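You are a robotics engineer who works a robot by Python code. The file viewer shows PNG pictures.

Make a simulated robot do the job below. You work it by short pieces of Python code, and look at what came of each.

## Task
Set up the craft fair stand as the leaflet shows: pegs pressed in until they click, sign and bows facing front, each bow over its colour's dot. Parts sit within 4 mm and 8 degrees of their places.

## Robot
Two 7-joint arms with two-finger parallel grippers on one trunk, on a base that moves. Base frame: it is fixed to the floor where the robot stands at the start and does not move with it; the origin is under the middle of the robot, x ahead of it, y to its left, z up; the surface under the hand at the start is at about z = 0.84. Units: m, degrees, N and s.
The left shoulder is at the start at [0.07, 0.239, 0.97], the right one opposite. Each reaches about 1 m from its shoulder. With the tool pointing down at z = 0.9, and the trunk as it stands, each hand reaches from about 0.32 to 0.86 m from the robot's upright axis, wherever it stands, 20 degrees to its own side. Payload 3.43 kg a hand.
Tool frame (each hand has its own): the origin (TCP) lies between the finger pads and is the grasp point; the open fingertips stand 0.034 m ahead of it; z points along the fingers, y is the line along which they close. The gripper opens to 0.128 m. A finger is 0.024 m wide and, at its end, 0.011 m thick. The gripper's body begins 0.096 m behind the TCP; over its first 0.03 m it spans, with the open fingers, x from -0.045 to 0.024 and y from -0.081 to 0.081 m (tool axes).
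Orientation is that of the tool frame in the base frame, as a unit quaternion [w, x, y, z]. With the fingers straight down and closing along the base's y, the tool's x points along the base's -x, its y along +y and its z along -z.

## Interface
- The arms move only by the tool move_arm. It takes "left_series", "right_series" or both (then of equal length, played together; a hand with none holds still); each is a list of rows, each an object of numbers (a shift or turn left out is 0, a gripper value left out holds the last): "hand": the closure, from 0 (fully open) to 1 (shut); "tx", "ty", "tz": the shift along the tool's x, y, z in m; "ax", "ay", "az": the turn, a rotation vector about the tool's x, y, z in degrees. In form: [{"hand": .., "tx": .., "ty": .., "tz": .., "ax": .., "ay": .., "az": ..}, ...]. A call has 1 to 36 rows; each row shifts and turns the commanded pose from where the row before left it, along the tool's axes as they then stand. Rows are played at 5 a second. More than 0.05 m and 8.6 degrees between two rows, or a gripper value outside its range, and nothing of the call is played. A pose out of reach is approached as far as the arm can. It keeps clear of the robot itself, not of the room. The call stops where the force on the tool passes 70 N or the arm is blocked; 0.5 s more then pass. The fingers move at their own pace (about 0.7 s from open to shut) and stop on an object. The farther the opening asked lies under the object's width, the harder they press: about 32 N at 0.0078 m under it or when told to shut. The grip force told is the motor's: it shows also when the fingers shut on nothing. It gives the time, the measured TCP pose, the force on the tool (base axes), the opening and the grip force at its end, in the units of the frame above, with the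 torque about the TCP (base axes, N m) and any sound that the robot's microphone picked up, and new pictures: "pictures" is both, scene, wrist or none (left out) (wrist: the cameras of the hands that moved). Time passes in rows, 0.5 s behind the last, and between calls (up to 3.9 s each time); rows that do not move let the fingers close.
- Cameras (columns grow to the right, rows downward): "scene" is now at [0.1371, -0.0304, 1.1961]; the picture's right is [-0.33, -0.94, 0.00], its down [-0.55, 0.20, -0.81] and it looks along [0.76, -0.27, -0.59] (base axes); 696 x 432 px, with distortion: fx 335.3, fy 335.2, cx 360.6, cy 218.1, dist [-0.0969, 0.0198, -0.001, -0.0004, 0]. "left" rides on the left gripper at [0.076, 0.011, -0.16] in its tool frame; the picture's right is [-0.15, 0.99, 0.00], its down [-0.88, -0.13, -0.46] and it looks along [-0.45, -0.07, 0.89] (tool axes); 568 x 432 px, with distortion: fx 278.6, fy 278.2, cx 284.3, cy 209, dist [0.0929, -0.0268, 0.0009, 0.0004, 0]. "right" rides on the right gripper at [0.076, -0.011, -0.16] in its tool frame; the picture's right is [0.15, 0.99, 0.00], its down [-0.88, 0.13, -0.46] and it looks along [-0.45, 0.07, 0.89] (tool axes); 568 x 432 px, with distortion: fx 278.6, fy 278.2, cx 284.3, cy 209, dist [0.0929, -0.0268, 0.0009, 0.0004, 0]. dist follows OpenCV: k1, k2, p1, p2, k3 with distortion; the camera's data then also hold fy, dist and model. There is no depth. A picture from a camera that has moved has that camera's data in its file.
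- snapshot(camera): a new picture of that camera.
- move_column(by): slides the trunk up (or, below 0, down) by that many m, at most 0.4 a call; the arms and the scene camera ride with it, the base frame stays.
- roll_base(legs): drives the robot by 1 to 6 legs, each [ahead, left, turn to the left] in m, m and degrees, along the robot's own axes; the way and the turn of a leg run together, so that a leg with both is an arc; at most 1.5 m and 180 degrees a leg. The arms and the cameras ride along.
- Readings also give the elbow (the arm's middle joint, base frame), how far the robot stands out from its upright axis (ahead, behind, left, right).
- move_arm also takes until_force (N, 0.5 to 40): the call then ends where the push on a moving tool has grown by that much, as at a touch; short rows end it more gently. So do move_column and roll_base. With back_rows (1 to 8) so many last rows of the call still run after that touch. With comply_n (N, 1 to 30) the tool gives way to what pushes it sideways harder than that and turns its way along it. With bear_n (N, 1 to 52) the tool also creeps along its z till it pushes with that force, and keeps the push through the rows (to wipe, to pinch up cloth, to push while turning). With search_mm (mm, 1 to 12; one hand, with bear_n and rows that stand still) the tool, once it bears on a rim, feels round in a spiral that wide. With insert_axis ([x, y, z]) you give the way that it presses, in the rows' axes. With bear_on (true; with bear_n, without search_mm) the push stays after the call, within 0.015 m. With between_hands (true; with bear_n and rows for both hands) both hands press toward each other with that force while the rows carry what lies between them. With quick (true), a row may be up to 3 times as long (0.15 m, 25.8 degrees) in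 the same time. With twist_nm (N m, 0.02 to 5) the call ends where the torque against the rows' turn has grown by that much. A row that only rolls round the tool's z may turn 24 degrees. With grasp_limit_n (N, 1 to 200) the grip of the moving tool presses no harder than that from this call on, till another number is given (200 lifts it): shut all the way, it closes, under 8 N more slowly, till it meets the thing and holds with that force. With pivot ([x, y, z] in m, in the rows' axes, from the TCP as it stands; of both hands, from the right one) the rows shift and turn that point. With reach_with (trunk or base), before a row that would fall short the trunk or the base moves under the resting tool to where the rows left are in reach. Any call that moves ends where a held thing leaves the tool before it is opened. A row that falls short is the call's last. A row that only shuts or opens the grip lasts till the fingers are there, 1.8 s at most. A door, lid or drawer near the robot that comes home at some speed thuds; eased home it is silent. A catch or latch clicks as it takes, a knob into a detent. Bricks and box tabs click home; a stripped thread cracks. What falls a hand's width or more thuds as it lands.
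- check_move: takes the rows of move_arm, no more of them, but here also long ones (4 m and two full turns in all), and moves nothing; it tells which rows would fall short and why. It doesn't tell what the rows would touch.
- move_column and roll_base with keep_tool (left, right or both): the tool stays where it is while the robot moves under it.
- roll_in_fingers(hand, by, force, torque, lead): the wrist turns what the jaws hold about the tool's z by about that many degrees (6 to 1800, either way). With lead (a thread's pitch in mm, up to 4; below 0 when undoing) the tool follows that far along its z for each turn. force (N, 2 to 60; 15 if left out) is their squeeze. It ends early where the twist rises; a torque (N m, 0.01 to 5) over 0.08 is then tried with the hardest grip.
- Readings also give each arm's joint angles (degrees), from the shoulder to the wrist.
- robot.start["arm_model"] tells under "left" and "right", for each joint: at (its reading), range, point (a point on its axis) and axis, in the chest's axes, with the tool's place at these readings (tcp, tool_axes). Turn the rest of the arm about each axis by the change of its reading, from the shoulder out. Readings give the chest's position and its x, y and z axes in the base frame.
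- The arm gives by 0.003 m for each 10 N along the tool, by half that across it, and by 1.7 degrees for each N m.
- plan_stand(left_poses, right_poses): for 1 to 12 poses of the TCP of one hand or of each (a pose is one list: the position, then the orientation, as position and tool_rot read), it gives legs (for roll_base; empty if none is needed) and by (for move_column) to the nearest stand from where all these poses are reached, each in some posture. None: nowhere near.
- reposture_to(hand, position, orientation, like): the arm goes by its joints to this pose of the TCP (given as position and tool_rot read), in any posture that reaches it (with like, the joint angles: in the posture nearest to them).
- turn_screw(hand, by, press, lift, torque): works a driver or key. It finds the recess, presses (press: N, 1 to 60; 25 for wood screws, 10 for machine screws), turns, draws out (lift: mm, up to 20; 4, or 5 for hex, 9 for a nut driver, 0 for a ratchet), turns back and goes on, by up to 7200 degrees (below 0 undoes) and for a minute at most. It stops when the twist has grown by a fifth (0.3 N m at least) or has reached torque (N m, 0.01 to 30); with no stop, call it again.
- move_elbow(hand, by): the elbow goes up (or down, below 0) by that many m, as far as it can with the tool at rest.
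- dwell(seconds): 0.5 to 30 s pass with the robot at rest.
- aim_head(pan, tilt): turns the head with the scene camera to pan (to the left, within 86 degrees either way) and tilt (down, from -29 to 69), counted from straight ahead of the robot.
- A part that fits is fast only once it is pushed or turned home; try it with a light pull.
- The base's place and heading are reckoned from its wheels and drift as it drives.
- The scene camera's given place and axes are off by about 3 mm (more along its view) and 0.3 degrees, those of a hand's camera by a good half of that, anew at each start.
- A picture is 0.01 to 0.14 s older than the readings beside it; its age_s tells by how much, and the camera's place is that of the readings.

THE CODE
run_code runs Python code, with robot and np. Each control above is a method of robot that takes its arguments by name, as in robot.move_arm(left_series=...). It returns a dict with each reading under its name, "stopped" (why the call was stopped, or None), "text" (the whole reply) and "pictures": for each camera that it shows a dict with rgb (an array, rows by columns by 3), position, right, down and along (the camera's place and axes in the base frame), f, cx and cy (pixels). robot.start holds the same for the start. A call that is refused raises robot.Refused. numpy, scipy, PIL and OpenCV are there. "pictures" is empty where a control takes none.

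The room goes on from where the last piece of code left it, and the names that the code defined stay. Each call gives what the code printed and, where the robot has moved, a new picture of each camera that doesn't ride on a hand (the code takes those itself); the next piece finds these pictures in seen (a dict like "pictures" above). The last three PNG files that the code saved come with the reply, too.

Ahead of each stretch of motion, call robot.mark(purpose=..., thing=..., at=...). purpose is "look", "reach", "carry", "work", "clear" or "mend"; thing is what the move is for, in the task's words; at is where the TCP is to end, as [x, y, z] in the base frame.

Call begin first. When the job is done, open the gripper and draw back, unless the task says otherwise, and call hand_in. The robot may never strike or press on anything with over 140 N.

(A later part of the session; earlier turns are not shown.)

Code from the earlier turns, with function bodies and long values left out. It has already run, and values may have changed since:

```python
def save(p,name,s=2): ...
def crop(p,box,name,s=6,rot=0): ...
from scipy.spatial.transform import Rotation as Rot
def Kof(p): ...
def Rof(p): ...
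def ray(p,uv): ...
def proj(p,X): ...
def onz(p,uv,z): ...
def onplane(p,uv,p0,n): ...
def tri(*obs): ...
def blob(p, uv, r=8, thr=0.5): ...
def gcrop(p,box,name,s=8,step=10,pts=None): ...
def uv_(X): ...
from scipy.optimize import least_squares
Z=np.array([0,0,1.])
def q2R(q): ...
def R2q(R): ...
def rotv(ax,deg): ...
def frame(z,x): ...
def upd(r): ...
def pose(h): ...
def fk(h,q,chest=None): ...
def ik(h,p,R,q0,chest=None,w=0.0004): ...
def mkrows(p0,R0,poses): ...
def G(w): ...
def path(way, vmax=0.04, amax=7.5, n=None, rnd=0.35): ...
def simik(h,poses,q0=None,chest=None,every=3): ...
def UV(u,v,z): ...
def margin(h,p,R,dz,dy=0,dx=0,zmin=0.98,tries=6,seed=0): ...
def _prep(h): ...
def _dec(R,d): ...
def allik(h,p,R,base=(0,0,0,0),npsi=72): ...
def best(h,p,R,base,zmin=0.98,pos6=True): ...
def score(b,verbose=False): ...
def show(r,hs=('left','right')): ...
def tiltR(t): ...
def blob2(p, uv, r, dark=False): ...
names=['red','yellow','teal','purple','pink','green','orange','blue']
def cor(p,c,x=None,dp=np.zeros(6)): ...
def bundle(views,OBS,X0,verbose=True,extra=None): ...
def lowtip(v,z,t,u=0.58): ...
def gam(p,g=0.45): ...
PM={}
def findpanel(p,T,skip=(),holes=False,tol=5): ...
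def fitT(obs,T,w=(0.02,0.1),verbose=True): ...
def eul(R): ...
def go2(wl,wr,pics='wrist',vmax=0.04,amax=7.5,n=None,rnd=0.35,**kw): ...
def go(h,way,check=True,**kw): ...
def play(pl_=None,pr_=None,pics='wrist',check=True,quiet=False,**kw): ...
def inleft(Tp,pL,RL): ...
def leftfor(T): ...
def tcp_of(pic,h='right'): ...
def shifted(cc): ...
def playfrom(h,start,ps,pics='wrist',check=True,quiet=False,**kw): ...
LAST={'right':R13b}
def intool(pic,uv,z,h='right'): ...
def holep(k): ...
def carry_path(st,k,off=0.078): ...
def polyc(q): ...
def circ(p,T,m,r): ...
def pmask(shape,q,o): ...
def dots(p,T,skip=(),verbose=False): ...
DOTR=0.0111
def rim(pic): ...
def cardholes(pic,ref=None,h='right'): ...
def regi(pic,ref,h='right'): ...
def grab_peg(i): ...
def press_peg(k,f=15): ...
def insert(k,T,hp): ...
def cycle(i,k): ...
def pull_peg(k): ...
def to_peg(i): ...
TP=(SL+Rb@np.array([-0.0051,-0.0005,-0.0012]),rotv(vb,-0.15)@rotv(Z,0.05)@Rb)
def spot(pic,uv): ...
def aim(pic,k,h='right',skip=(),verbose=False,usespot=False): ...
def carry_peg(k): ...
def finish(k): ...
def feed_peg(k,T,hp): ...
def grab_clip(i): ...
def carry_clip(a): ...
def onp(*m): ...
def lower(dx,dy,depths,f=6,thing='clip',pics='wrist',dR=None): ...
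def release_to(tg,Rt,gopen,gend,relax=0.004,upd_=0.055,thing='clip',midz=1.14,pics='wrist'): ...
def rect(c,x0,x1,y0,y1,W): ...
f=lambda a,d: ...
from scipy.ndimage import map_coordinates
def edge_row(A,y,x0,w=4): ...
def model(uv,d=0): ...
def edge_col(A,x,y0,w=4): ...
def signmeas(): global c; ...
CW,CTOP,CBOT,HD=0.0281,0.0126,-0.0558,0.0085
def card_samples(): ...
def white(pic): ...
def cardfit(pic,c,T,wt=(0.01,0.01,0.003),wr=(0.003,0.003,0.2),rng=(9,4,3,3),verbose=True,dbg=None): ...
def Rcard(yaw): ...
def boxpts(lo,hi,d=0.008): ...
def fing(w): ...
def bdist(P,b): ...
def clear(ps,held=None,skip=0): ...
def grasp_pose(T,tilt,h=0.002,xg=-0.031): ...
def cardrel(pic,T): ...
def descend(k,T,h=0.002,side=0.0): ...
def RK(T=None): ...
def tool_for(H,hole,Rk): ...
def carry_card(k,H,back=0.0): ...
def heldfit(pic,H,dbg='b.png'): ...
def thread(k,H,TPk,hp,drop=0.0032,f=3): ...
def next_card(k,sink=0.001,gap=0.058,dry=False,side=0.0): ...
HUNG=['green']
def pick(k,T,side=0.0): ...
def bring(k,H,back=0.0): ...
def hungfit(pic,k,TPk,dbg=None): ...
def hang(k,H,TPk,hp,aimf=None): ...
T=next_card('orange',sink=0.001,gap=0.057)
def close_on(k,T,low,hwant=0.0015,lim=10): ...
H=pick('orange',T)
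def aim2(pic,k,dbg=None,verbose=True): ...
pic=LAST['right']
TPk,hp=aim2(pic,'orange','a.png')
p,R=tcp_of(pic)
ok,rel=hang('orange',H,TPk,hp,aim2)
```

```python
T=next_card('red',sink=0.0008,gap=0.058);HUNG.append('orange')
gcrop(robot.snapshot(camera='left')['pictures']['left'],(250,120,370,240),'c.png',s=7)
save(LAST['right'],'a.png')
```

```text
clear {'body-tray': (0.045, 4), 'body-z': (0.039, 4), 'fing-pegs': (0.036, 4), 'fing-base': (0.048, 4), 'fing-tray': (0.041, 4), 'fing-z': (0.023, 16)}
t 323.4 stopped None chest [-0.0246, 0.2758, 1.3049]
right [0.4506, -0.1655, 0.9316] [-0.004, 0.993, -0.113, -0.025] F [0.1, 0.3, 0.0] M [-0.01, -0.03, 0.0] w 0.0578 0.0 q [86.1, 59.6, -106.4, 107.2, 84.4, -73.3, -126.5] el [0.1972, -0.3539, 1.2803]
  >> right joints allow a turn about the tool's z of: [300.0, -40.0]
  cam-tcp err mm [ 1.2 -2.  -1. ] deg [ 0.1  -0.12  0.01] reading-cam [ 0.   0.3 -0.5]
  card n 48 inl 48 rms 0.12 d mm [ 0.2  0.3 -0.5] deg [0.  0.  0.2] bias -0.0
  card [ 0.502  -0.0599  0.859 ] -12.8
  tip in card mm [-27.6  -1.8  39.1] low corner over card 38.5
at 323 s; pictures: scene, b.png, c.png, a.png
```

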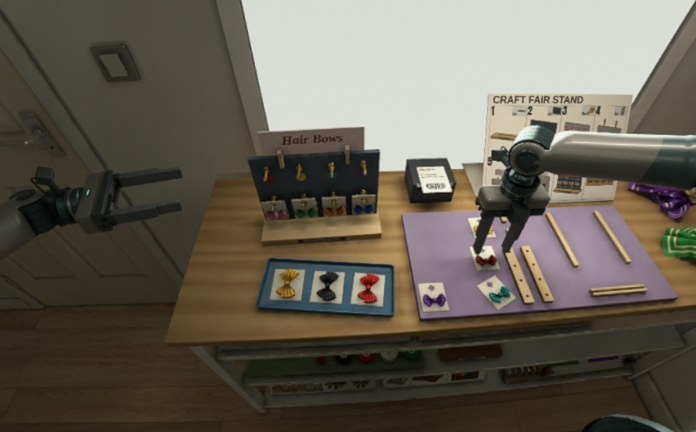

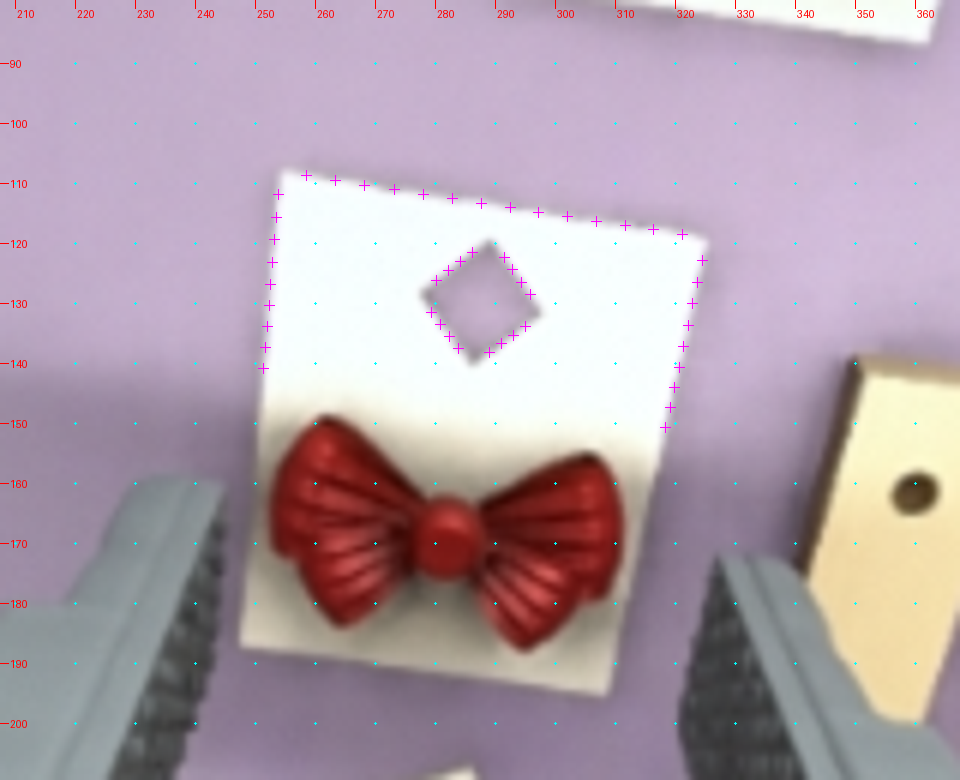

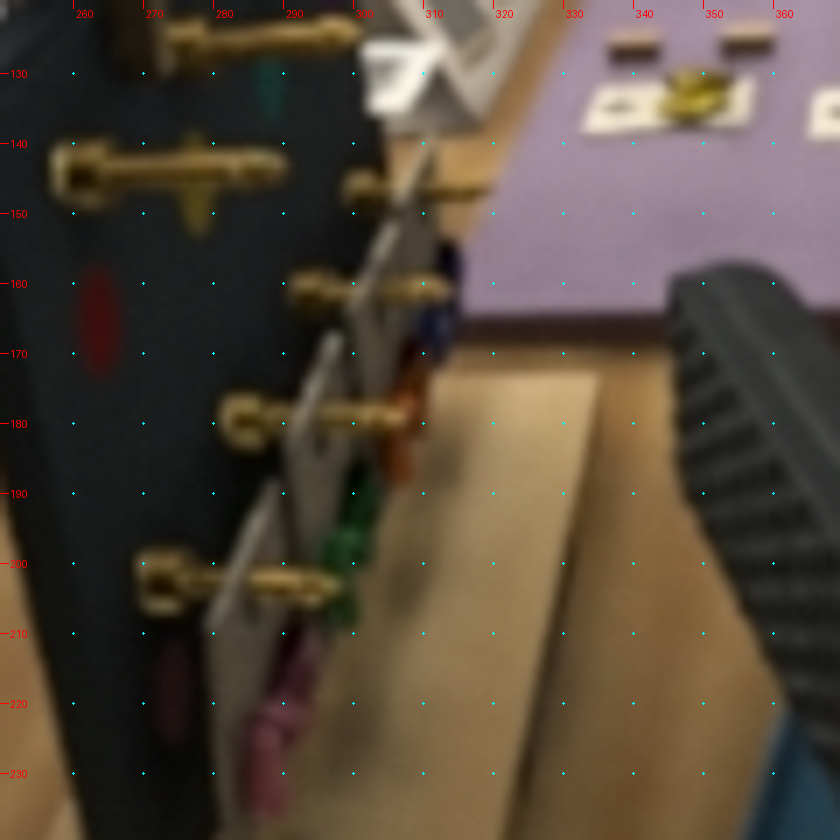

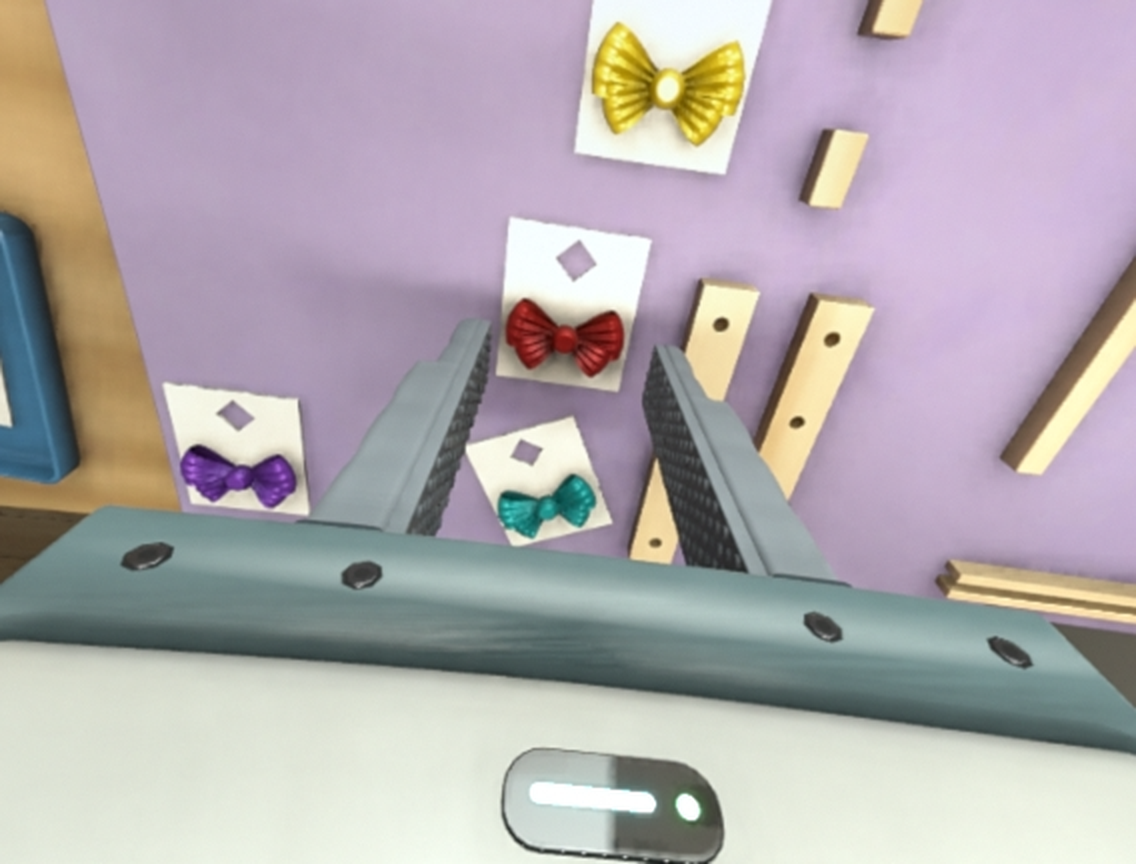

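```python
H=pick('red',T,side=0.0003)
pic=bring('red',H)
TPk,hp=aim2(pic,'red','b.png')
p,R=tcp_of(pic);print('hole rel peg',np.round(TPk[1].T@(p+R@H[0]-hp)*1000,1))
```

```text
t 325.4 stopped None chest [-0.0243, 0.2758, 1.3048]
right [0.4497, -0.1618, 0.8953] [-0.004, 0.993, -0.113, -0.025] F [-0.3, -0.1, -0.1] M [0.01, -0.02, 0.02] w 0.0578 0.1 q [82.3, 58.3, -107.0, 105.6, 81.7, -70.1, -125.9] el [0.2037, -0.3517, 1.2599]
  >> right joints allow a turn about the tool's z of: [300.0, -40.0]
  cam-tcp err mm [1.8 0.2 2.2] deg [ 0.01 -0.11 -0.15] reading-cam [ 0.1  0.9 -2.1]
  card n 48 inl 48 rms 0.13 d mm [1.  0.2 1.7] deg [ 0.   0.  -0.1] bias 0.03
  tip in card mm [-30.2   0.7   2.7] low corner over card 2.1
t 326.4 stopped None chest [-0.0243, 0.2758, 1.3048]
right [0.4497, -0.1619, 0.8949] [-0.004, 0.993, -0.113, -0.027] F [-0.5, -0.6, 0.3] M [0.04, 0.04, -0.03] w 0.0487 8.4 q [82.3, 58.3, -106.9, 105.5, 81.8, -70.2, -126.0] el [0.2037, -0.3517, 1.2599]
  >> right joints allow a turn about the tool's z of: [300.0, -40.0]
  cam-tcp err mm [ 0.3 -0.6 -1.6] deg [0.02 0.2  0.  ] reading-cam [-0.2  1.3 -0.9]
  card n 48 inl 47 rms 0.12 d mm [-0.1  0.6 -0.9] deg [-0.1  0.   0.2] bias 0.01
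  tip in card mm [-29.9  -0.3   2. ] low corner over card 1.4
  held [30.  -0.5 34.4]
  clear {'fing-z': (0.025, 1), 'card-z': (0.02, 1), 'card-tray': (0.06, 5), 'card-pegs': (0.011, 15), 'fing-pegs': (0.015, 15), 'card-sign': (0.046, 15), 'fing-panel': (0.057, 15), 'card-panel': (0.053, 15)}
t 330.2 stopped None chest [-0.026, 0.2786, 1.3031]
right [0.6117, 0.3097, 1.0052] [0.064, 0.72, -0.068, 0.688] F [1.3, -0.4, -0.3] M [0.01, 0.04, 0.0] w 0.0487 8.5 q [74.7, -7.2, -120.8, 95.2, -6.3, -110.3, -60.7] el [0.4168, 0.0534, 1.1762]
  >> right joints allow a turn about the tool's z of: [280.0, -140.0]
  cam-tcp err mm [-5.2  1.5 -1.8] deg [-0.2  -0.24 -0.13] reading-cam [1.9 1.9 1.7]
  card n 48 inl 47 rms 0.13 d mm [-0.2 -0.1 -2. ] deg [-1.5  0.9  0.5] bias 0.41
  panel n 91 dots 72 inl 86 rms 0.23 d [-1.3 -0.7  0.7] [-0.07  0.07 -0.08]
hole rel peg [-60.5   0.9  -2. ]
at 330 s; pictures: scene, c.png, a.png, b.png
```

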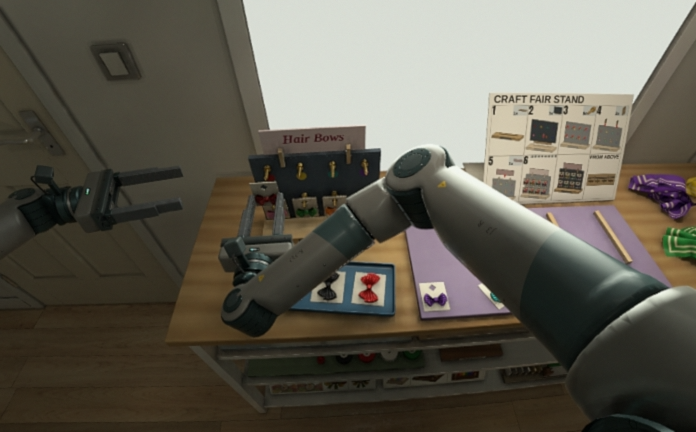

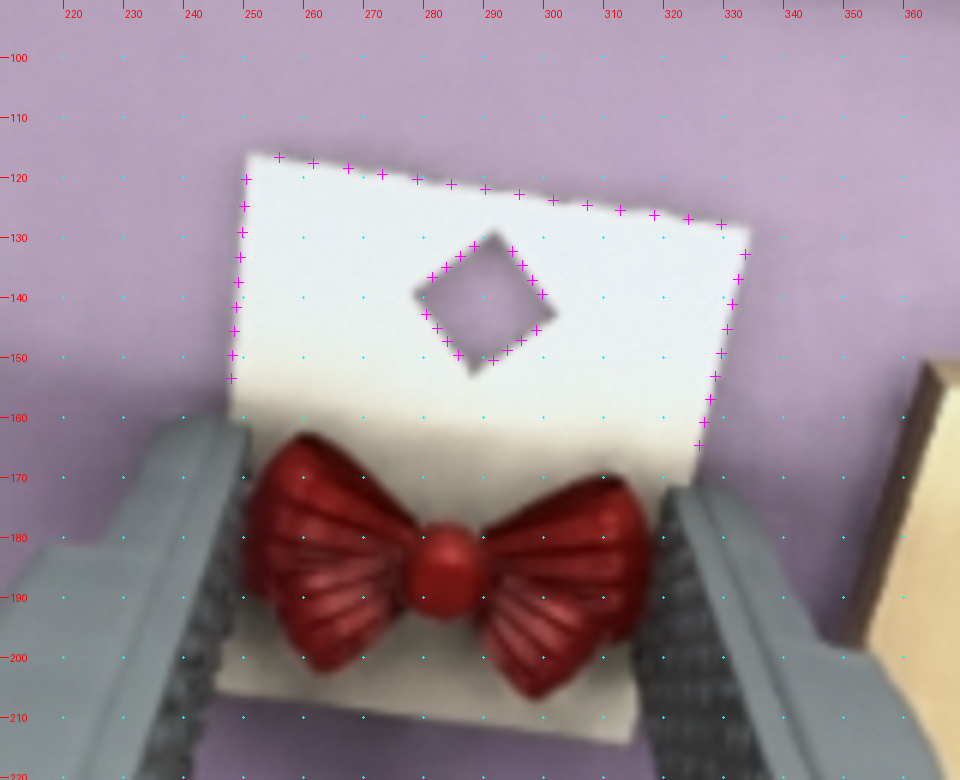

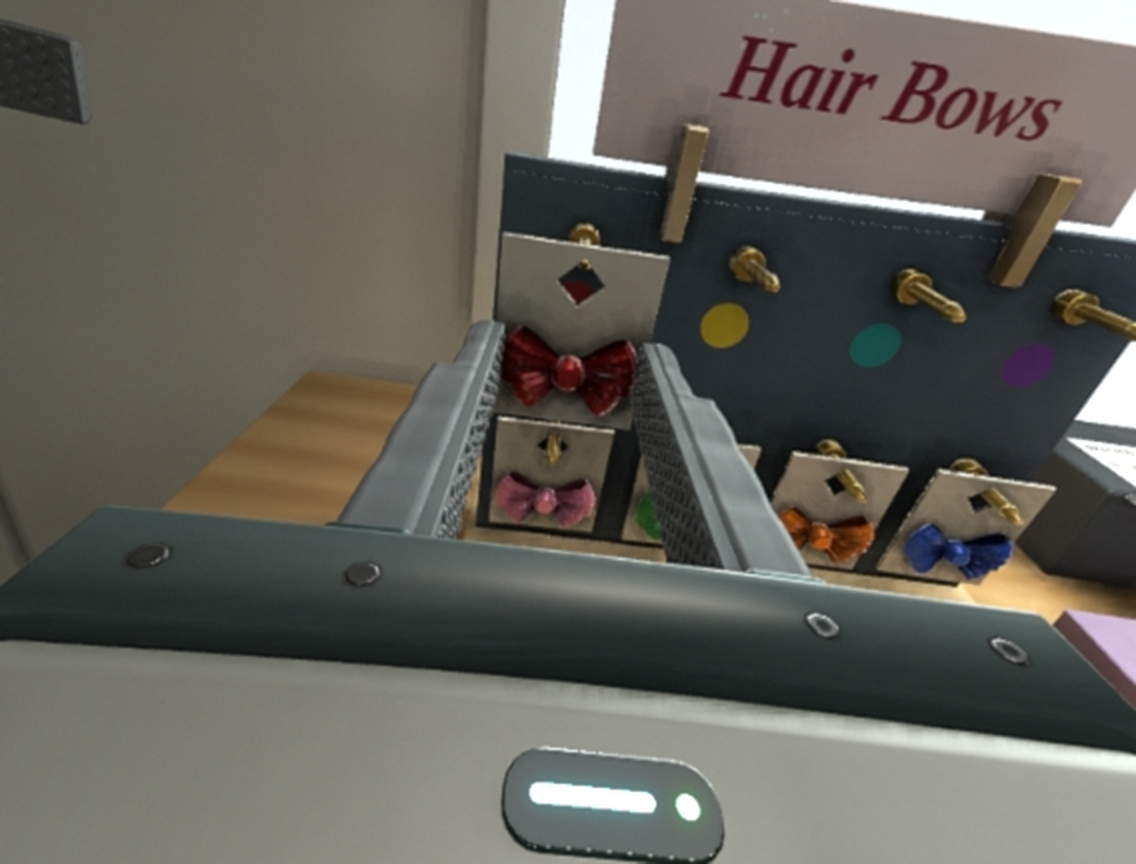

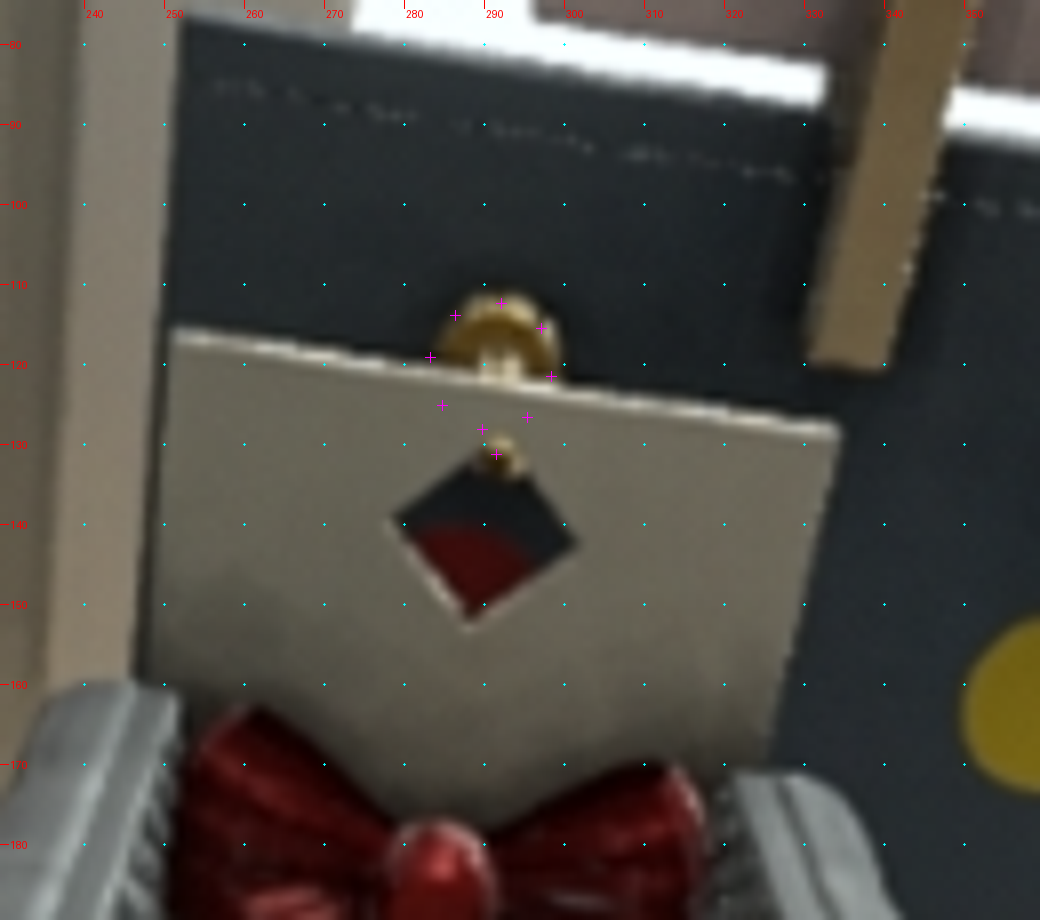

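```python
PRED=pic
ok,rel=hang('red',H,TPk,hp,aim2);print(ok)
Lq=robot.snapshot(camera='left')['pictures']['left'];cL_=cor(Lq,'left')
pts=[onp(-d,PM['h'+k][1],PM['h'+k][2]) for k in['red','pink','green'] for d in(0,0.042)]+[onp(-0.0195,PM['h'+k][1]+s*CW,PM['h'+k][2]-0.004+h) for k in['red','pink','green'] for s,h in((1,CTOP),(-1,CTOP),(1,CBOT))]
gcrop(Lq,(240,110,340,260),'c.png',s=7,pts=proj(cL_,pts))
```

```text
hole rel peg [-60.5   0.9  -2. ]
t 332.9 stopped None chest [-0.0258, 0.2784, 1.3031]
right [0.6512, 0.2996, 1.0053] [0.065, 0.721, -0.068, 0.686] F [0.3, 0.3, -0.3] M [0.03, 0.02, 0.02] w 0.0487 7.8 q [75.5, -6.0, -120.1, 90.4, -6.1, -104.0, -60.7] el [0.4176, 0.0464, 1.1822]
  >> right joints allow a turn about the tool's z of: [280.0, -140.0]
  cam-tcp err mm [0.7 0.5 0.4] deg [-0.05 -0.21  0.04] reading-cam [ 2.  -0.5  1.7]
  card n 45 inl 43 rms 0.17 d mm [ 0.2 -0.  -0.4] deg [-0.3  1.7  0.3] bias 0.26
  panel n 90 dots 69 inl 83 rms 0.18 d [-0.8  1.1  0.9] [-0.02  0.02  0.11]
  hole rel peg [-20.4  -0.9  -2.4] shift in grip [0.2 0.  0.4]
True
at 333 s; pictures: scene, a.png, c.png
```

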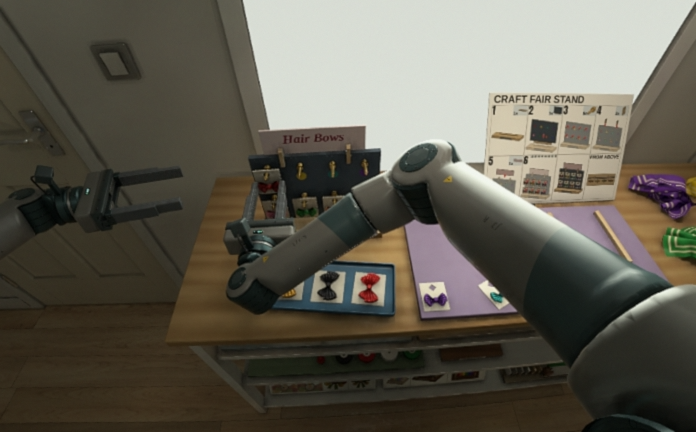

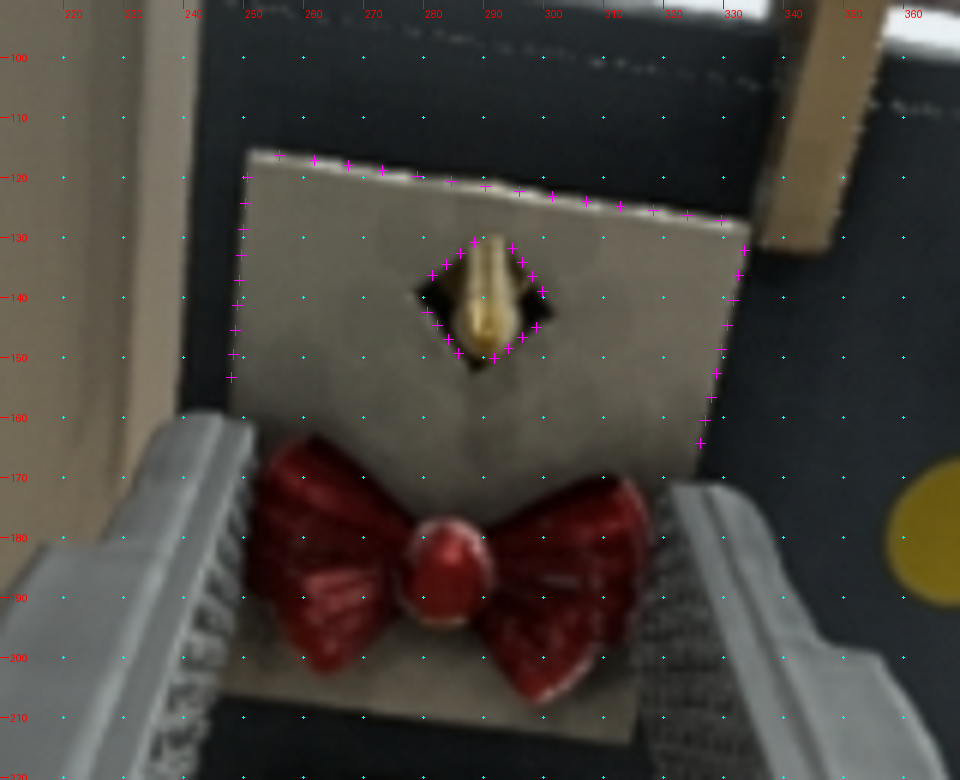

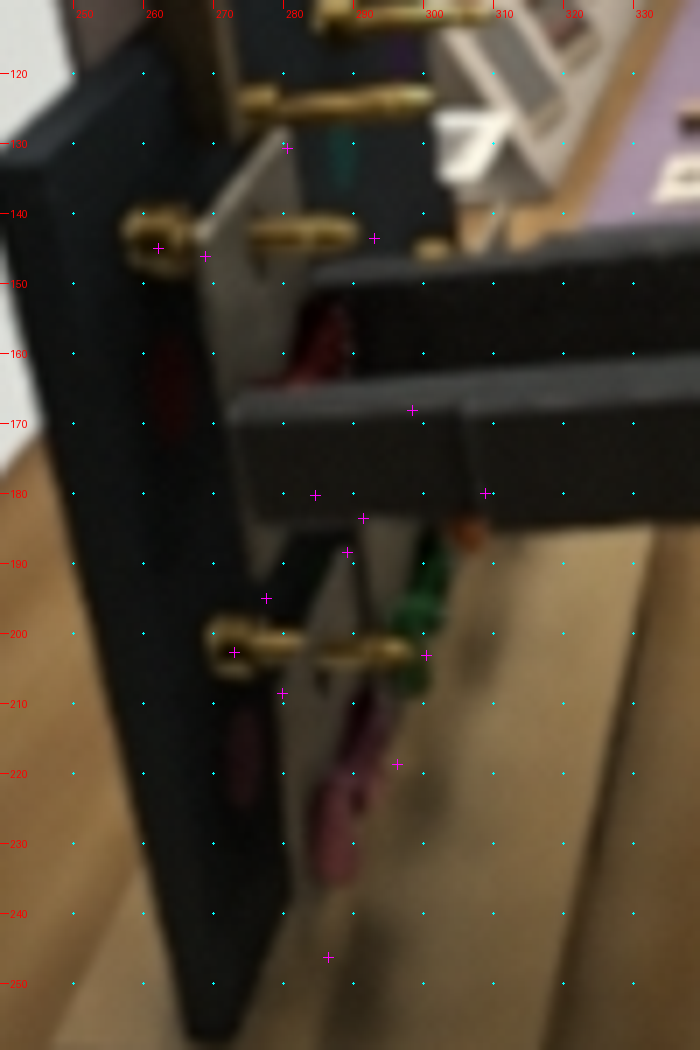

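```python
T=next_card('yellow',sink=0.0006,gap=0.058);HUNG.append('red')
gcrop(robot.snapshot(camera='left')['pictures']['left'],(240,110,340,260),'c.png',s=7)
```

```text
clear {'fing-pegs': (0.035, 4), 'fing-z': (0.023, 18)}
t 338.3 stopped None chest [-0.0264, 0.2747, 1.2976]
right [0.5386, -0.2043, 0.9336] [-0.005, 0.994, -0.109, -0.027] F [-0.2, 0.3, 0.7] M [-0.04, -0.02, -0.02] w 0.0575 0.1 q [89.0, 51.7, -108.3, 86.7, 92.7, -73.1, -140.8] el [0.2499, -0.3282, 1.2837]
  >> right joints allow a turn about the tool's z of: [310.0, -30.0]
  cam-tcp err mm [ 3.5 -1.5  0.9] deg [0.02 0.16 0.25] reading-cam [-0.5  1.6 -0.4]
  card n 48 inl 48 rms 0.13 d mm [ 0.8 -0.8 -1.2] deg [-0.  -0.   0.7] bias 0.08
  card [ 0.5958 -0.0816  0.8583] -12.3
  tip in card mm [-26.3   0.5  41.7] low corner over card 41.0
at 338 s; pictures: scene, b.png, c.png
```

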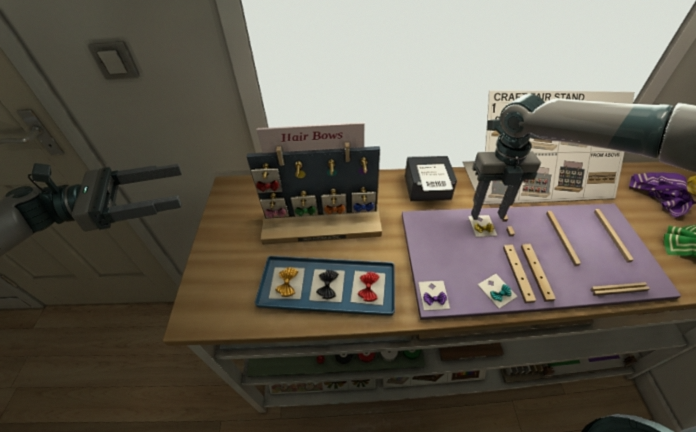

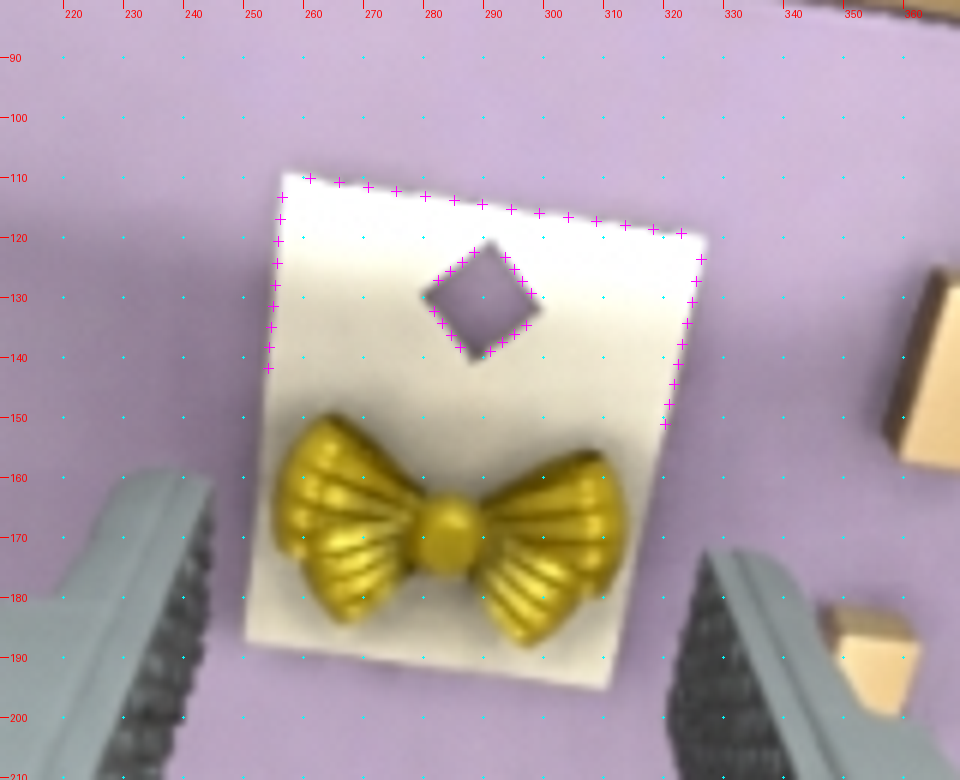

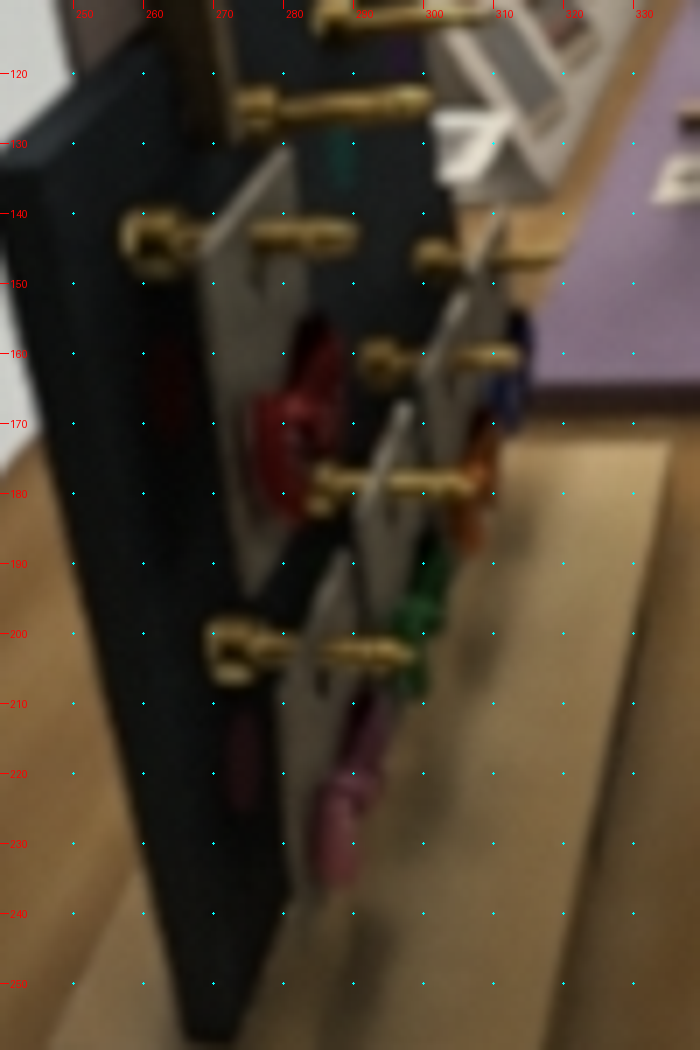

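```python
H=pick('yellow',T)
pic=bring('yellow',H,back=0.01)
TPk,hp=aim2(pic,'yellow','b.png')
p,R=tcp_of(pic);print('hole rel peg',np.round(TPk[1].T@(p+R@H[0]-hp)*1000,1))
```

```text
t 340.4 stopped None chest [-0.0264, 0.2747, 1.2976]
right [0.5341, -0.2044, 0.8943] [-0.005, 0.994, -0.109, -0.027] F [0.1, 0.1, 0.6] M [-0.01, -0.02, -0.01] w 0.0575 0.1 q [85.0, 51.1, -108.4, 85.5, 90.7, -69.7, -140.8] el [0.2511, -0.3211, 1.2639]
  >> right joints allow a turn about the tool's z of: [310.0, -30.0]
  cam-tcp err mm [ 0.1  0.1 -1. ] deg [ 0.11  0.08 -0.54] reading-cam [-0.3  0.9  0.7]
  card n 48 inl 48 rms 0.17 d mm [0.7 0.6 0.4] deg [-0.  -0.  -0.1] bias -0.02
  tip in card mm [-31.6  -0.4   1. ] low corner over card 0.3
t 341.1 stopped None chest [-0.0264, 0.2747, 1.2976]
right [0.5342, -0.2038, 0.896] [-0.004, 0.994, -0.108, -0.029] F [0.5, -0.2, 0.0] M [0.02, 0.0, 0.02] w 0.0553 9.1 q [85.1, 51.1, -108.3, 85.5, 90.7, -70.0, -141.0] el [0.2542, -0.3227, 1.2635]
  >> right joints allow a turn about the tool's z of: [310.0, -30.0]
  cam-tcp err mm [-0.1  1.   0.6] deg [-0.    0.14  0.33] reading-cam [-0.1  0.5  0.5]
  card n 48 inl 48 rms 0.13 d mm [-0.6  0.9  1.9] deg [ 0.1 -0.1  0.4] bias 0.08
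  tip in card mm [-31.5  -0.1   0.9] low corner over card 0.2
  held [31.5 -0.4 33.1]
Traceback (most recent call last):
  File "code116", line 2, in <module>
    H=pick('yellow',T)
  File "code103", line 7, in pick
    assert 0.046<ST['right_width']<0.051,'width'
           ^^^^^^^^^^^^^^^^^^^^^^^^^^^^^
AssertionError: width
at 341 s; pictures: scene, b.png, c.png
```

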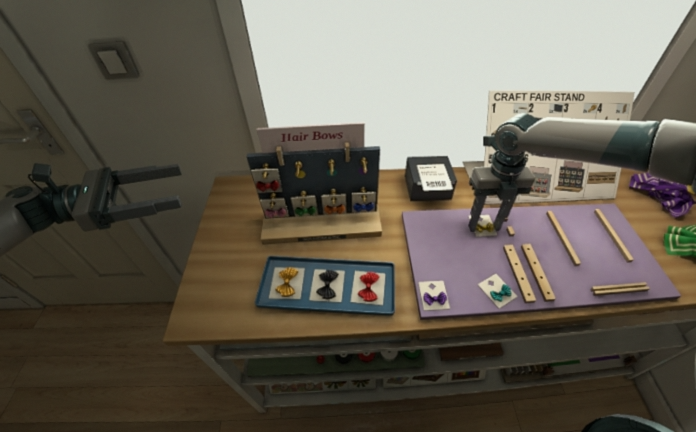

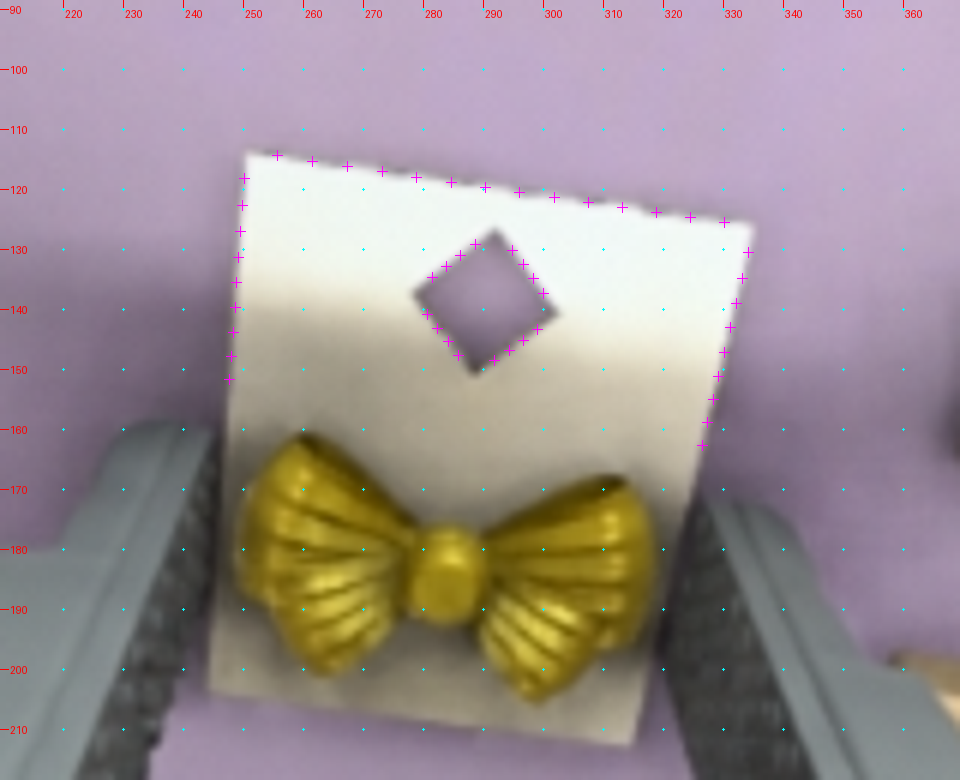

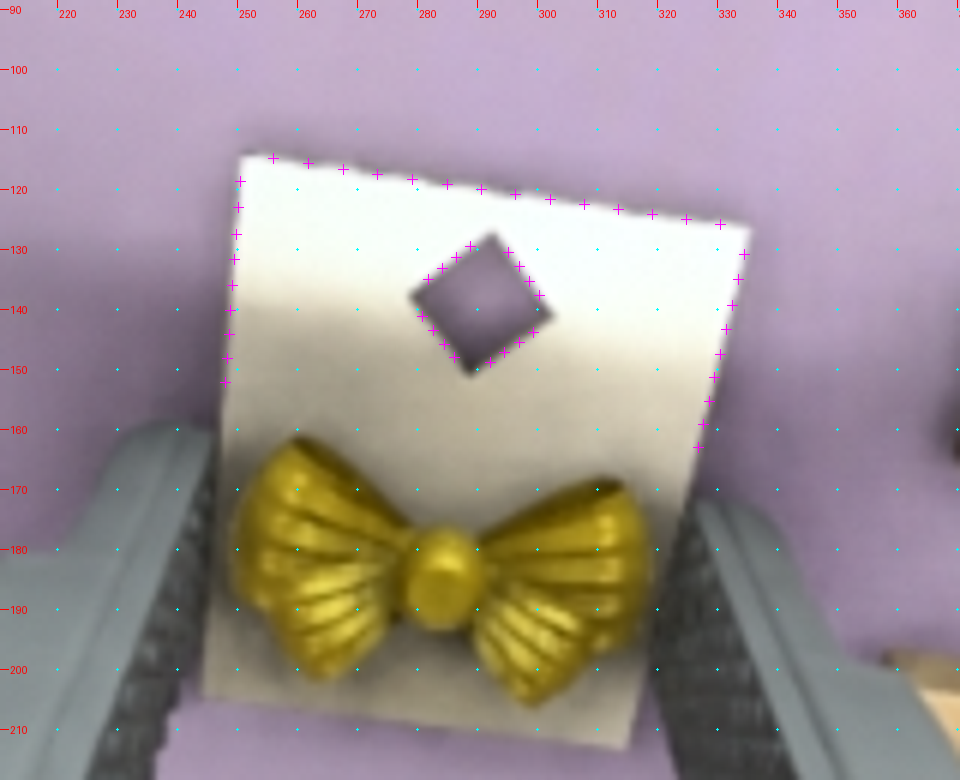

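```python
p,R=tcp_of(LAST['right']);p1=p+0.001*Z
robot.mark(purpose='mend',thing='yellow bow',at=p1.tolist())
r=playfrom('right',(p,R),[(p,R,G(0.059)),(p1,R,None),(p1,R,None)])
pic=LAST['right'];T=cardfit(pic,cor(pic,'right'),T,dbg='b.png');q,low=cardrel(pic,T)
if low>0.0009:
    T,H=close_on('yellow',T,low,hwant=max(low,0.0015) if low<0.003 else 0.0018)
```

```text
t 341.9 stopped None chest [-0.0264, 0.2747, 1.2976]
right [0.5342, -0.2041, 0.8963] [-0.004, 0.993, -0.11, -0.03] F [-0.7, 0.5, -0.4] M [0.03, 0.0, -0.03] w 0.0594 0.1 q [85.1, 51.1, -108.3, 85.5, 90.8, -70.0, -141.0] el [0.2542, -0.3227, 1.2635]
  >> right joints allow a turn about the tool's z of: [310.0, -30.0]
  cam-tcp err mm [-0.1 -0.4 -0.7] deg [-0.    0.07 -0.06] reading-cam [-0.1  0.6  0.5]
  card n 48 inl 47 rms 0.15 d mm [0.1 1.4 1.1] deg [ 0.  -0.   0.2] bias -0.02
  tip in card mm [-31.5  -0.6   2.4] low corner over card 1.7
t 343.1 stopped None chest [-0.0263, 0.2747, 1.2976]
right [0.5341, -0.205, 0.8962] [-0.002, 0.994, -0.108, -0.028] F [0.2, 0.7, 0.0] M [0.02, 0.02, -0.02] w 0.0486 8.8 q [85.1, 51.1, -108.3, 85.7, 90.5, -70.0, -140.8] el [0.2538, -0.3208, 1.2619]
  >> right joints allow a turn about the tool's z of: [310.0, -30.0]
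  cam-tcp err mm [ 0.4 -0.2  1.1] deg [-0.14 -0.15 -0.08] reading-cam [-0.6 -0.2 -0.6]
  card n 48 inl 48 rms 0.15 d mm [ 0.4 -0.6  1.2] deg [-0.  -0.  -0.3] bias 0.01
  tip in card mm [-31.4  -0.3   2.2] low corner over card 1.5
  held [31.5 -0.4 34.5]
at 343 s; pictures: scene, b.png, c.png
```

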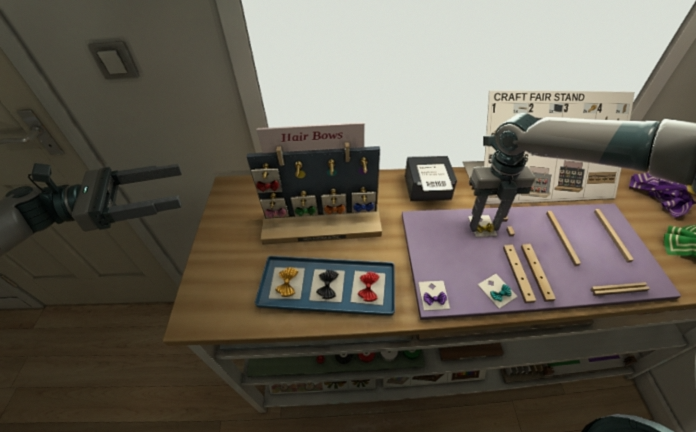

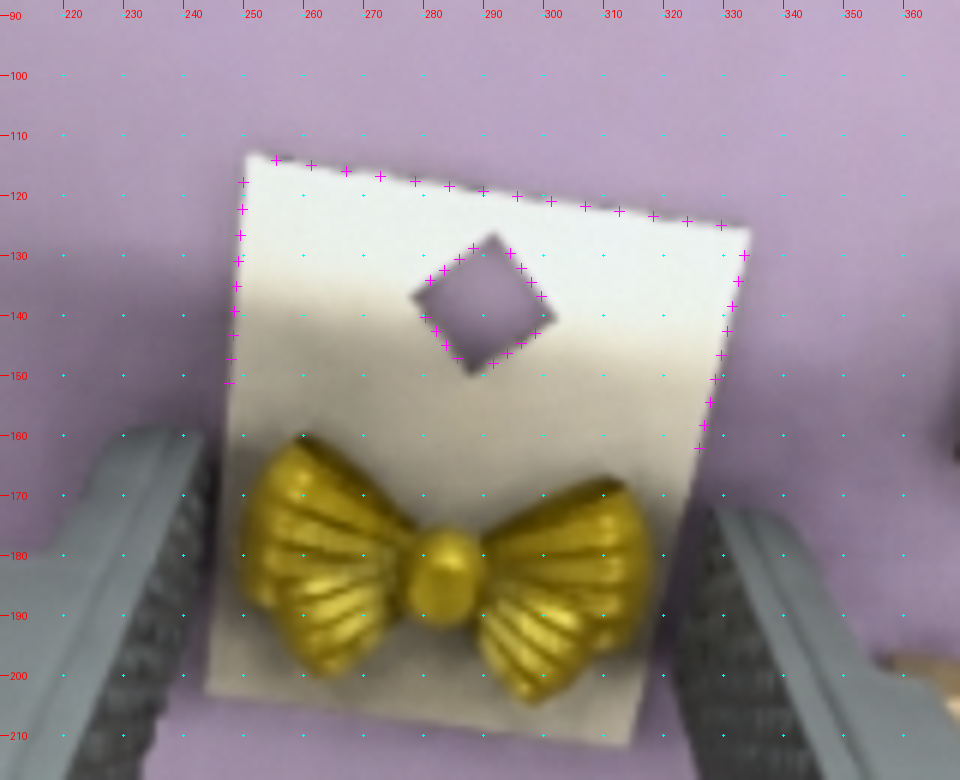

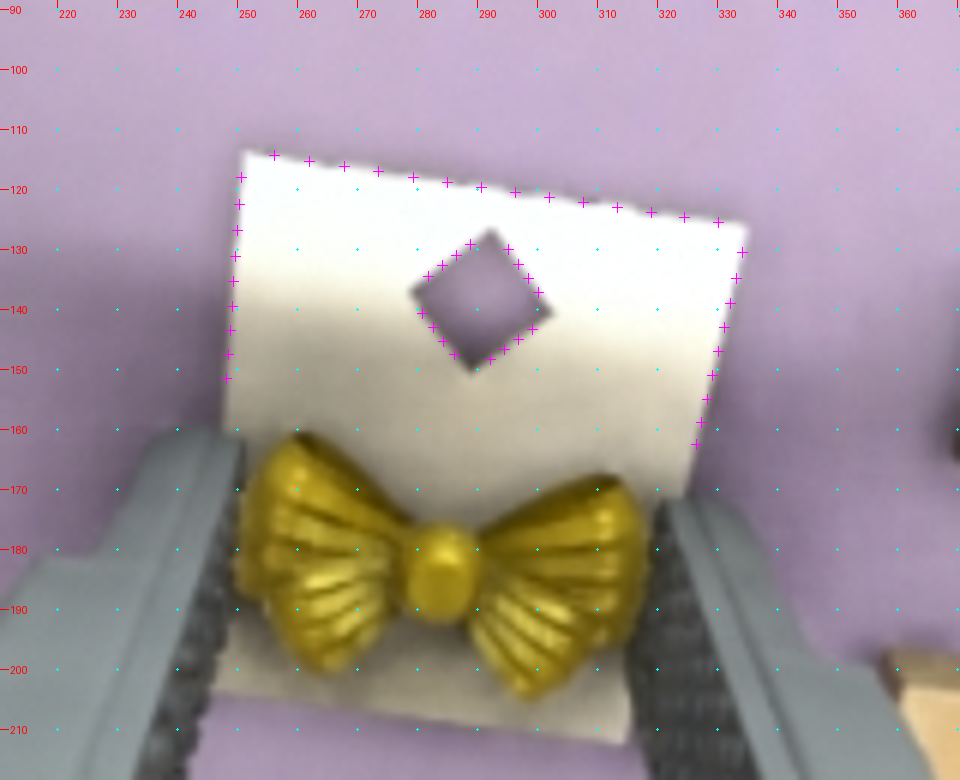

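```python
pic=bring('yellow',H,back=0.01)
TPk,hp=aim2(pic,'yellow','b.png')
p,R=tcp_of(pic);print('hole rel peg',np.round(TPk[1].T@(p+R@H[0]-hp)*1000,1))
```

```text
clear {'fing-z': (0.024, 1), 'card-z': (0.019, 1), 'card-pegs': (0.011, 15), 'fing-pegs': (0.016, 15), 'card-sign': (0.046, 15), 'fing-panel': (0.058, 15), 'card-panel': (0.053, 15)}
t 346.9 stopped None chest [-0.0262, 0.2784, 1.2964]
right [0.5993, 0.2358, 1.0059] [0.061, 0.723, -0.069, 0.685] F [0.5, 0.0, 0.7] M [0.02, 0.02, 0.0] w 0.0486 8.9 q [72.1, 4.5, -117.1, 106.4, -15.1, -111.2, -66.2] el [0.4052, -0.0304, 1.152]
  >> right joints allow a turn about the tool's z of: [300.0, -140.0]
  cam-tcp err mm [-5.5 -0.7  0.4] deg [ 0.2   0.06 -0.  ] reading-cam [3.4 0.7 1.7]
  card n 48 inl 47 rms 0.13 d mm [ 0.  -0.  -1.2] deg [0.  1.3 0.1] bias 0.39
  panel n 83 dots 48 inl 78 rms 0.22 d [-1.4 -0.3  0.6] [ 0.02  0.11 -0.32]
hole rel peg [-60.4  -1.8  -0.3]
at 347 s; pictures: scene, a.png, b.png
```

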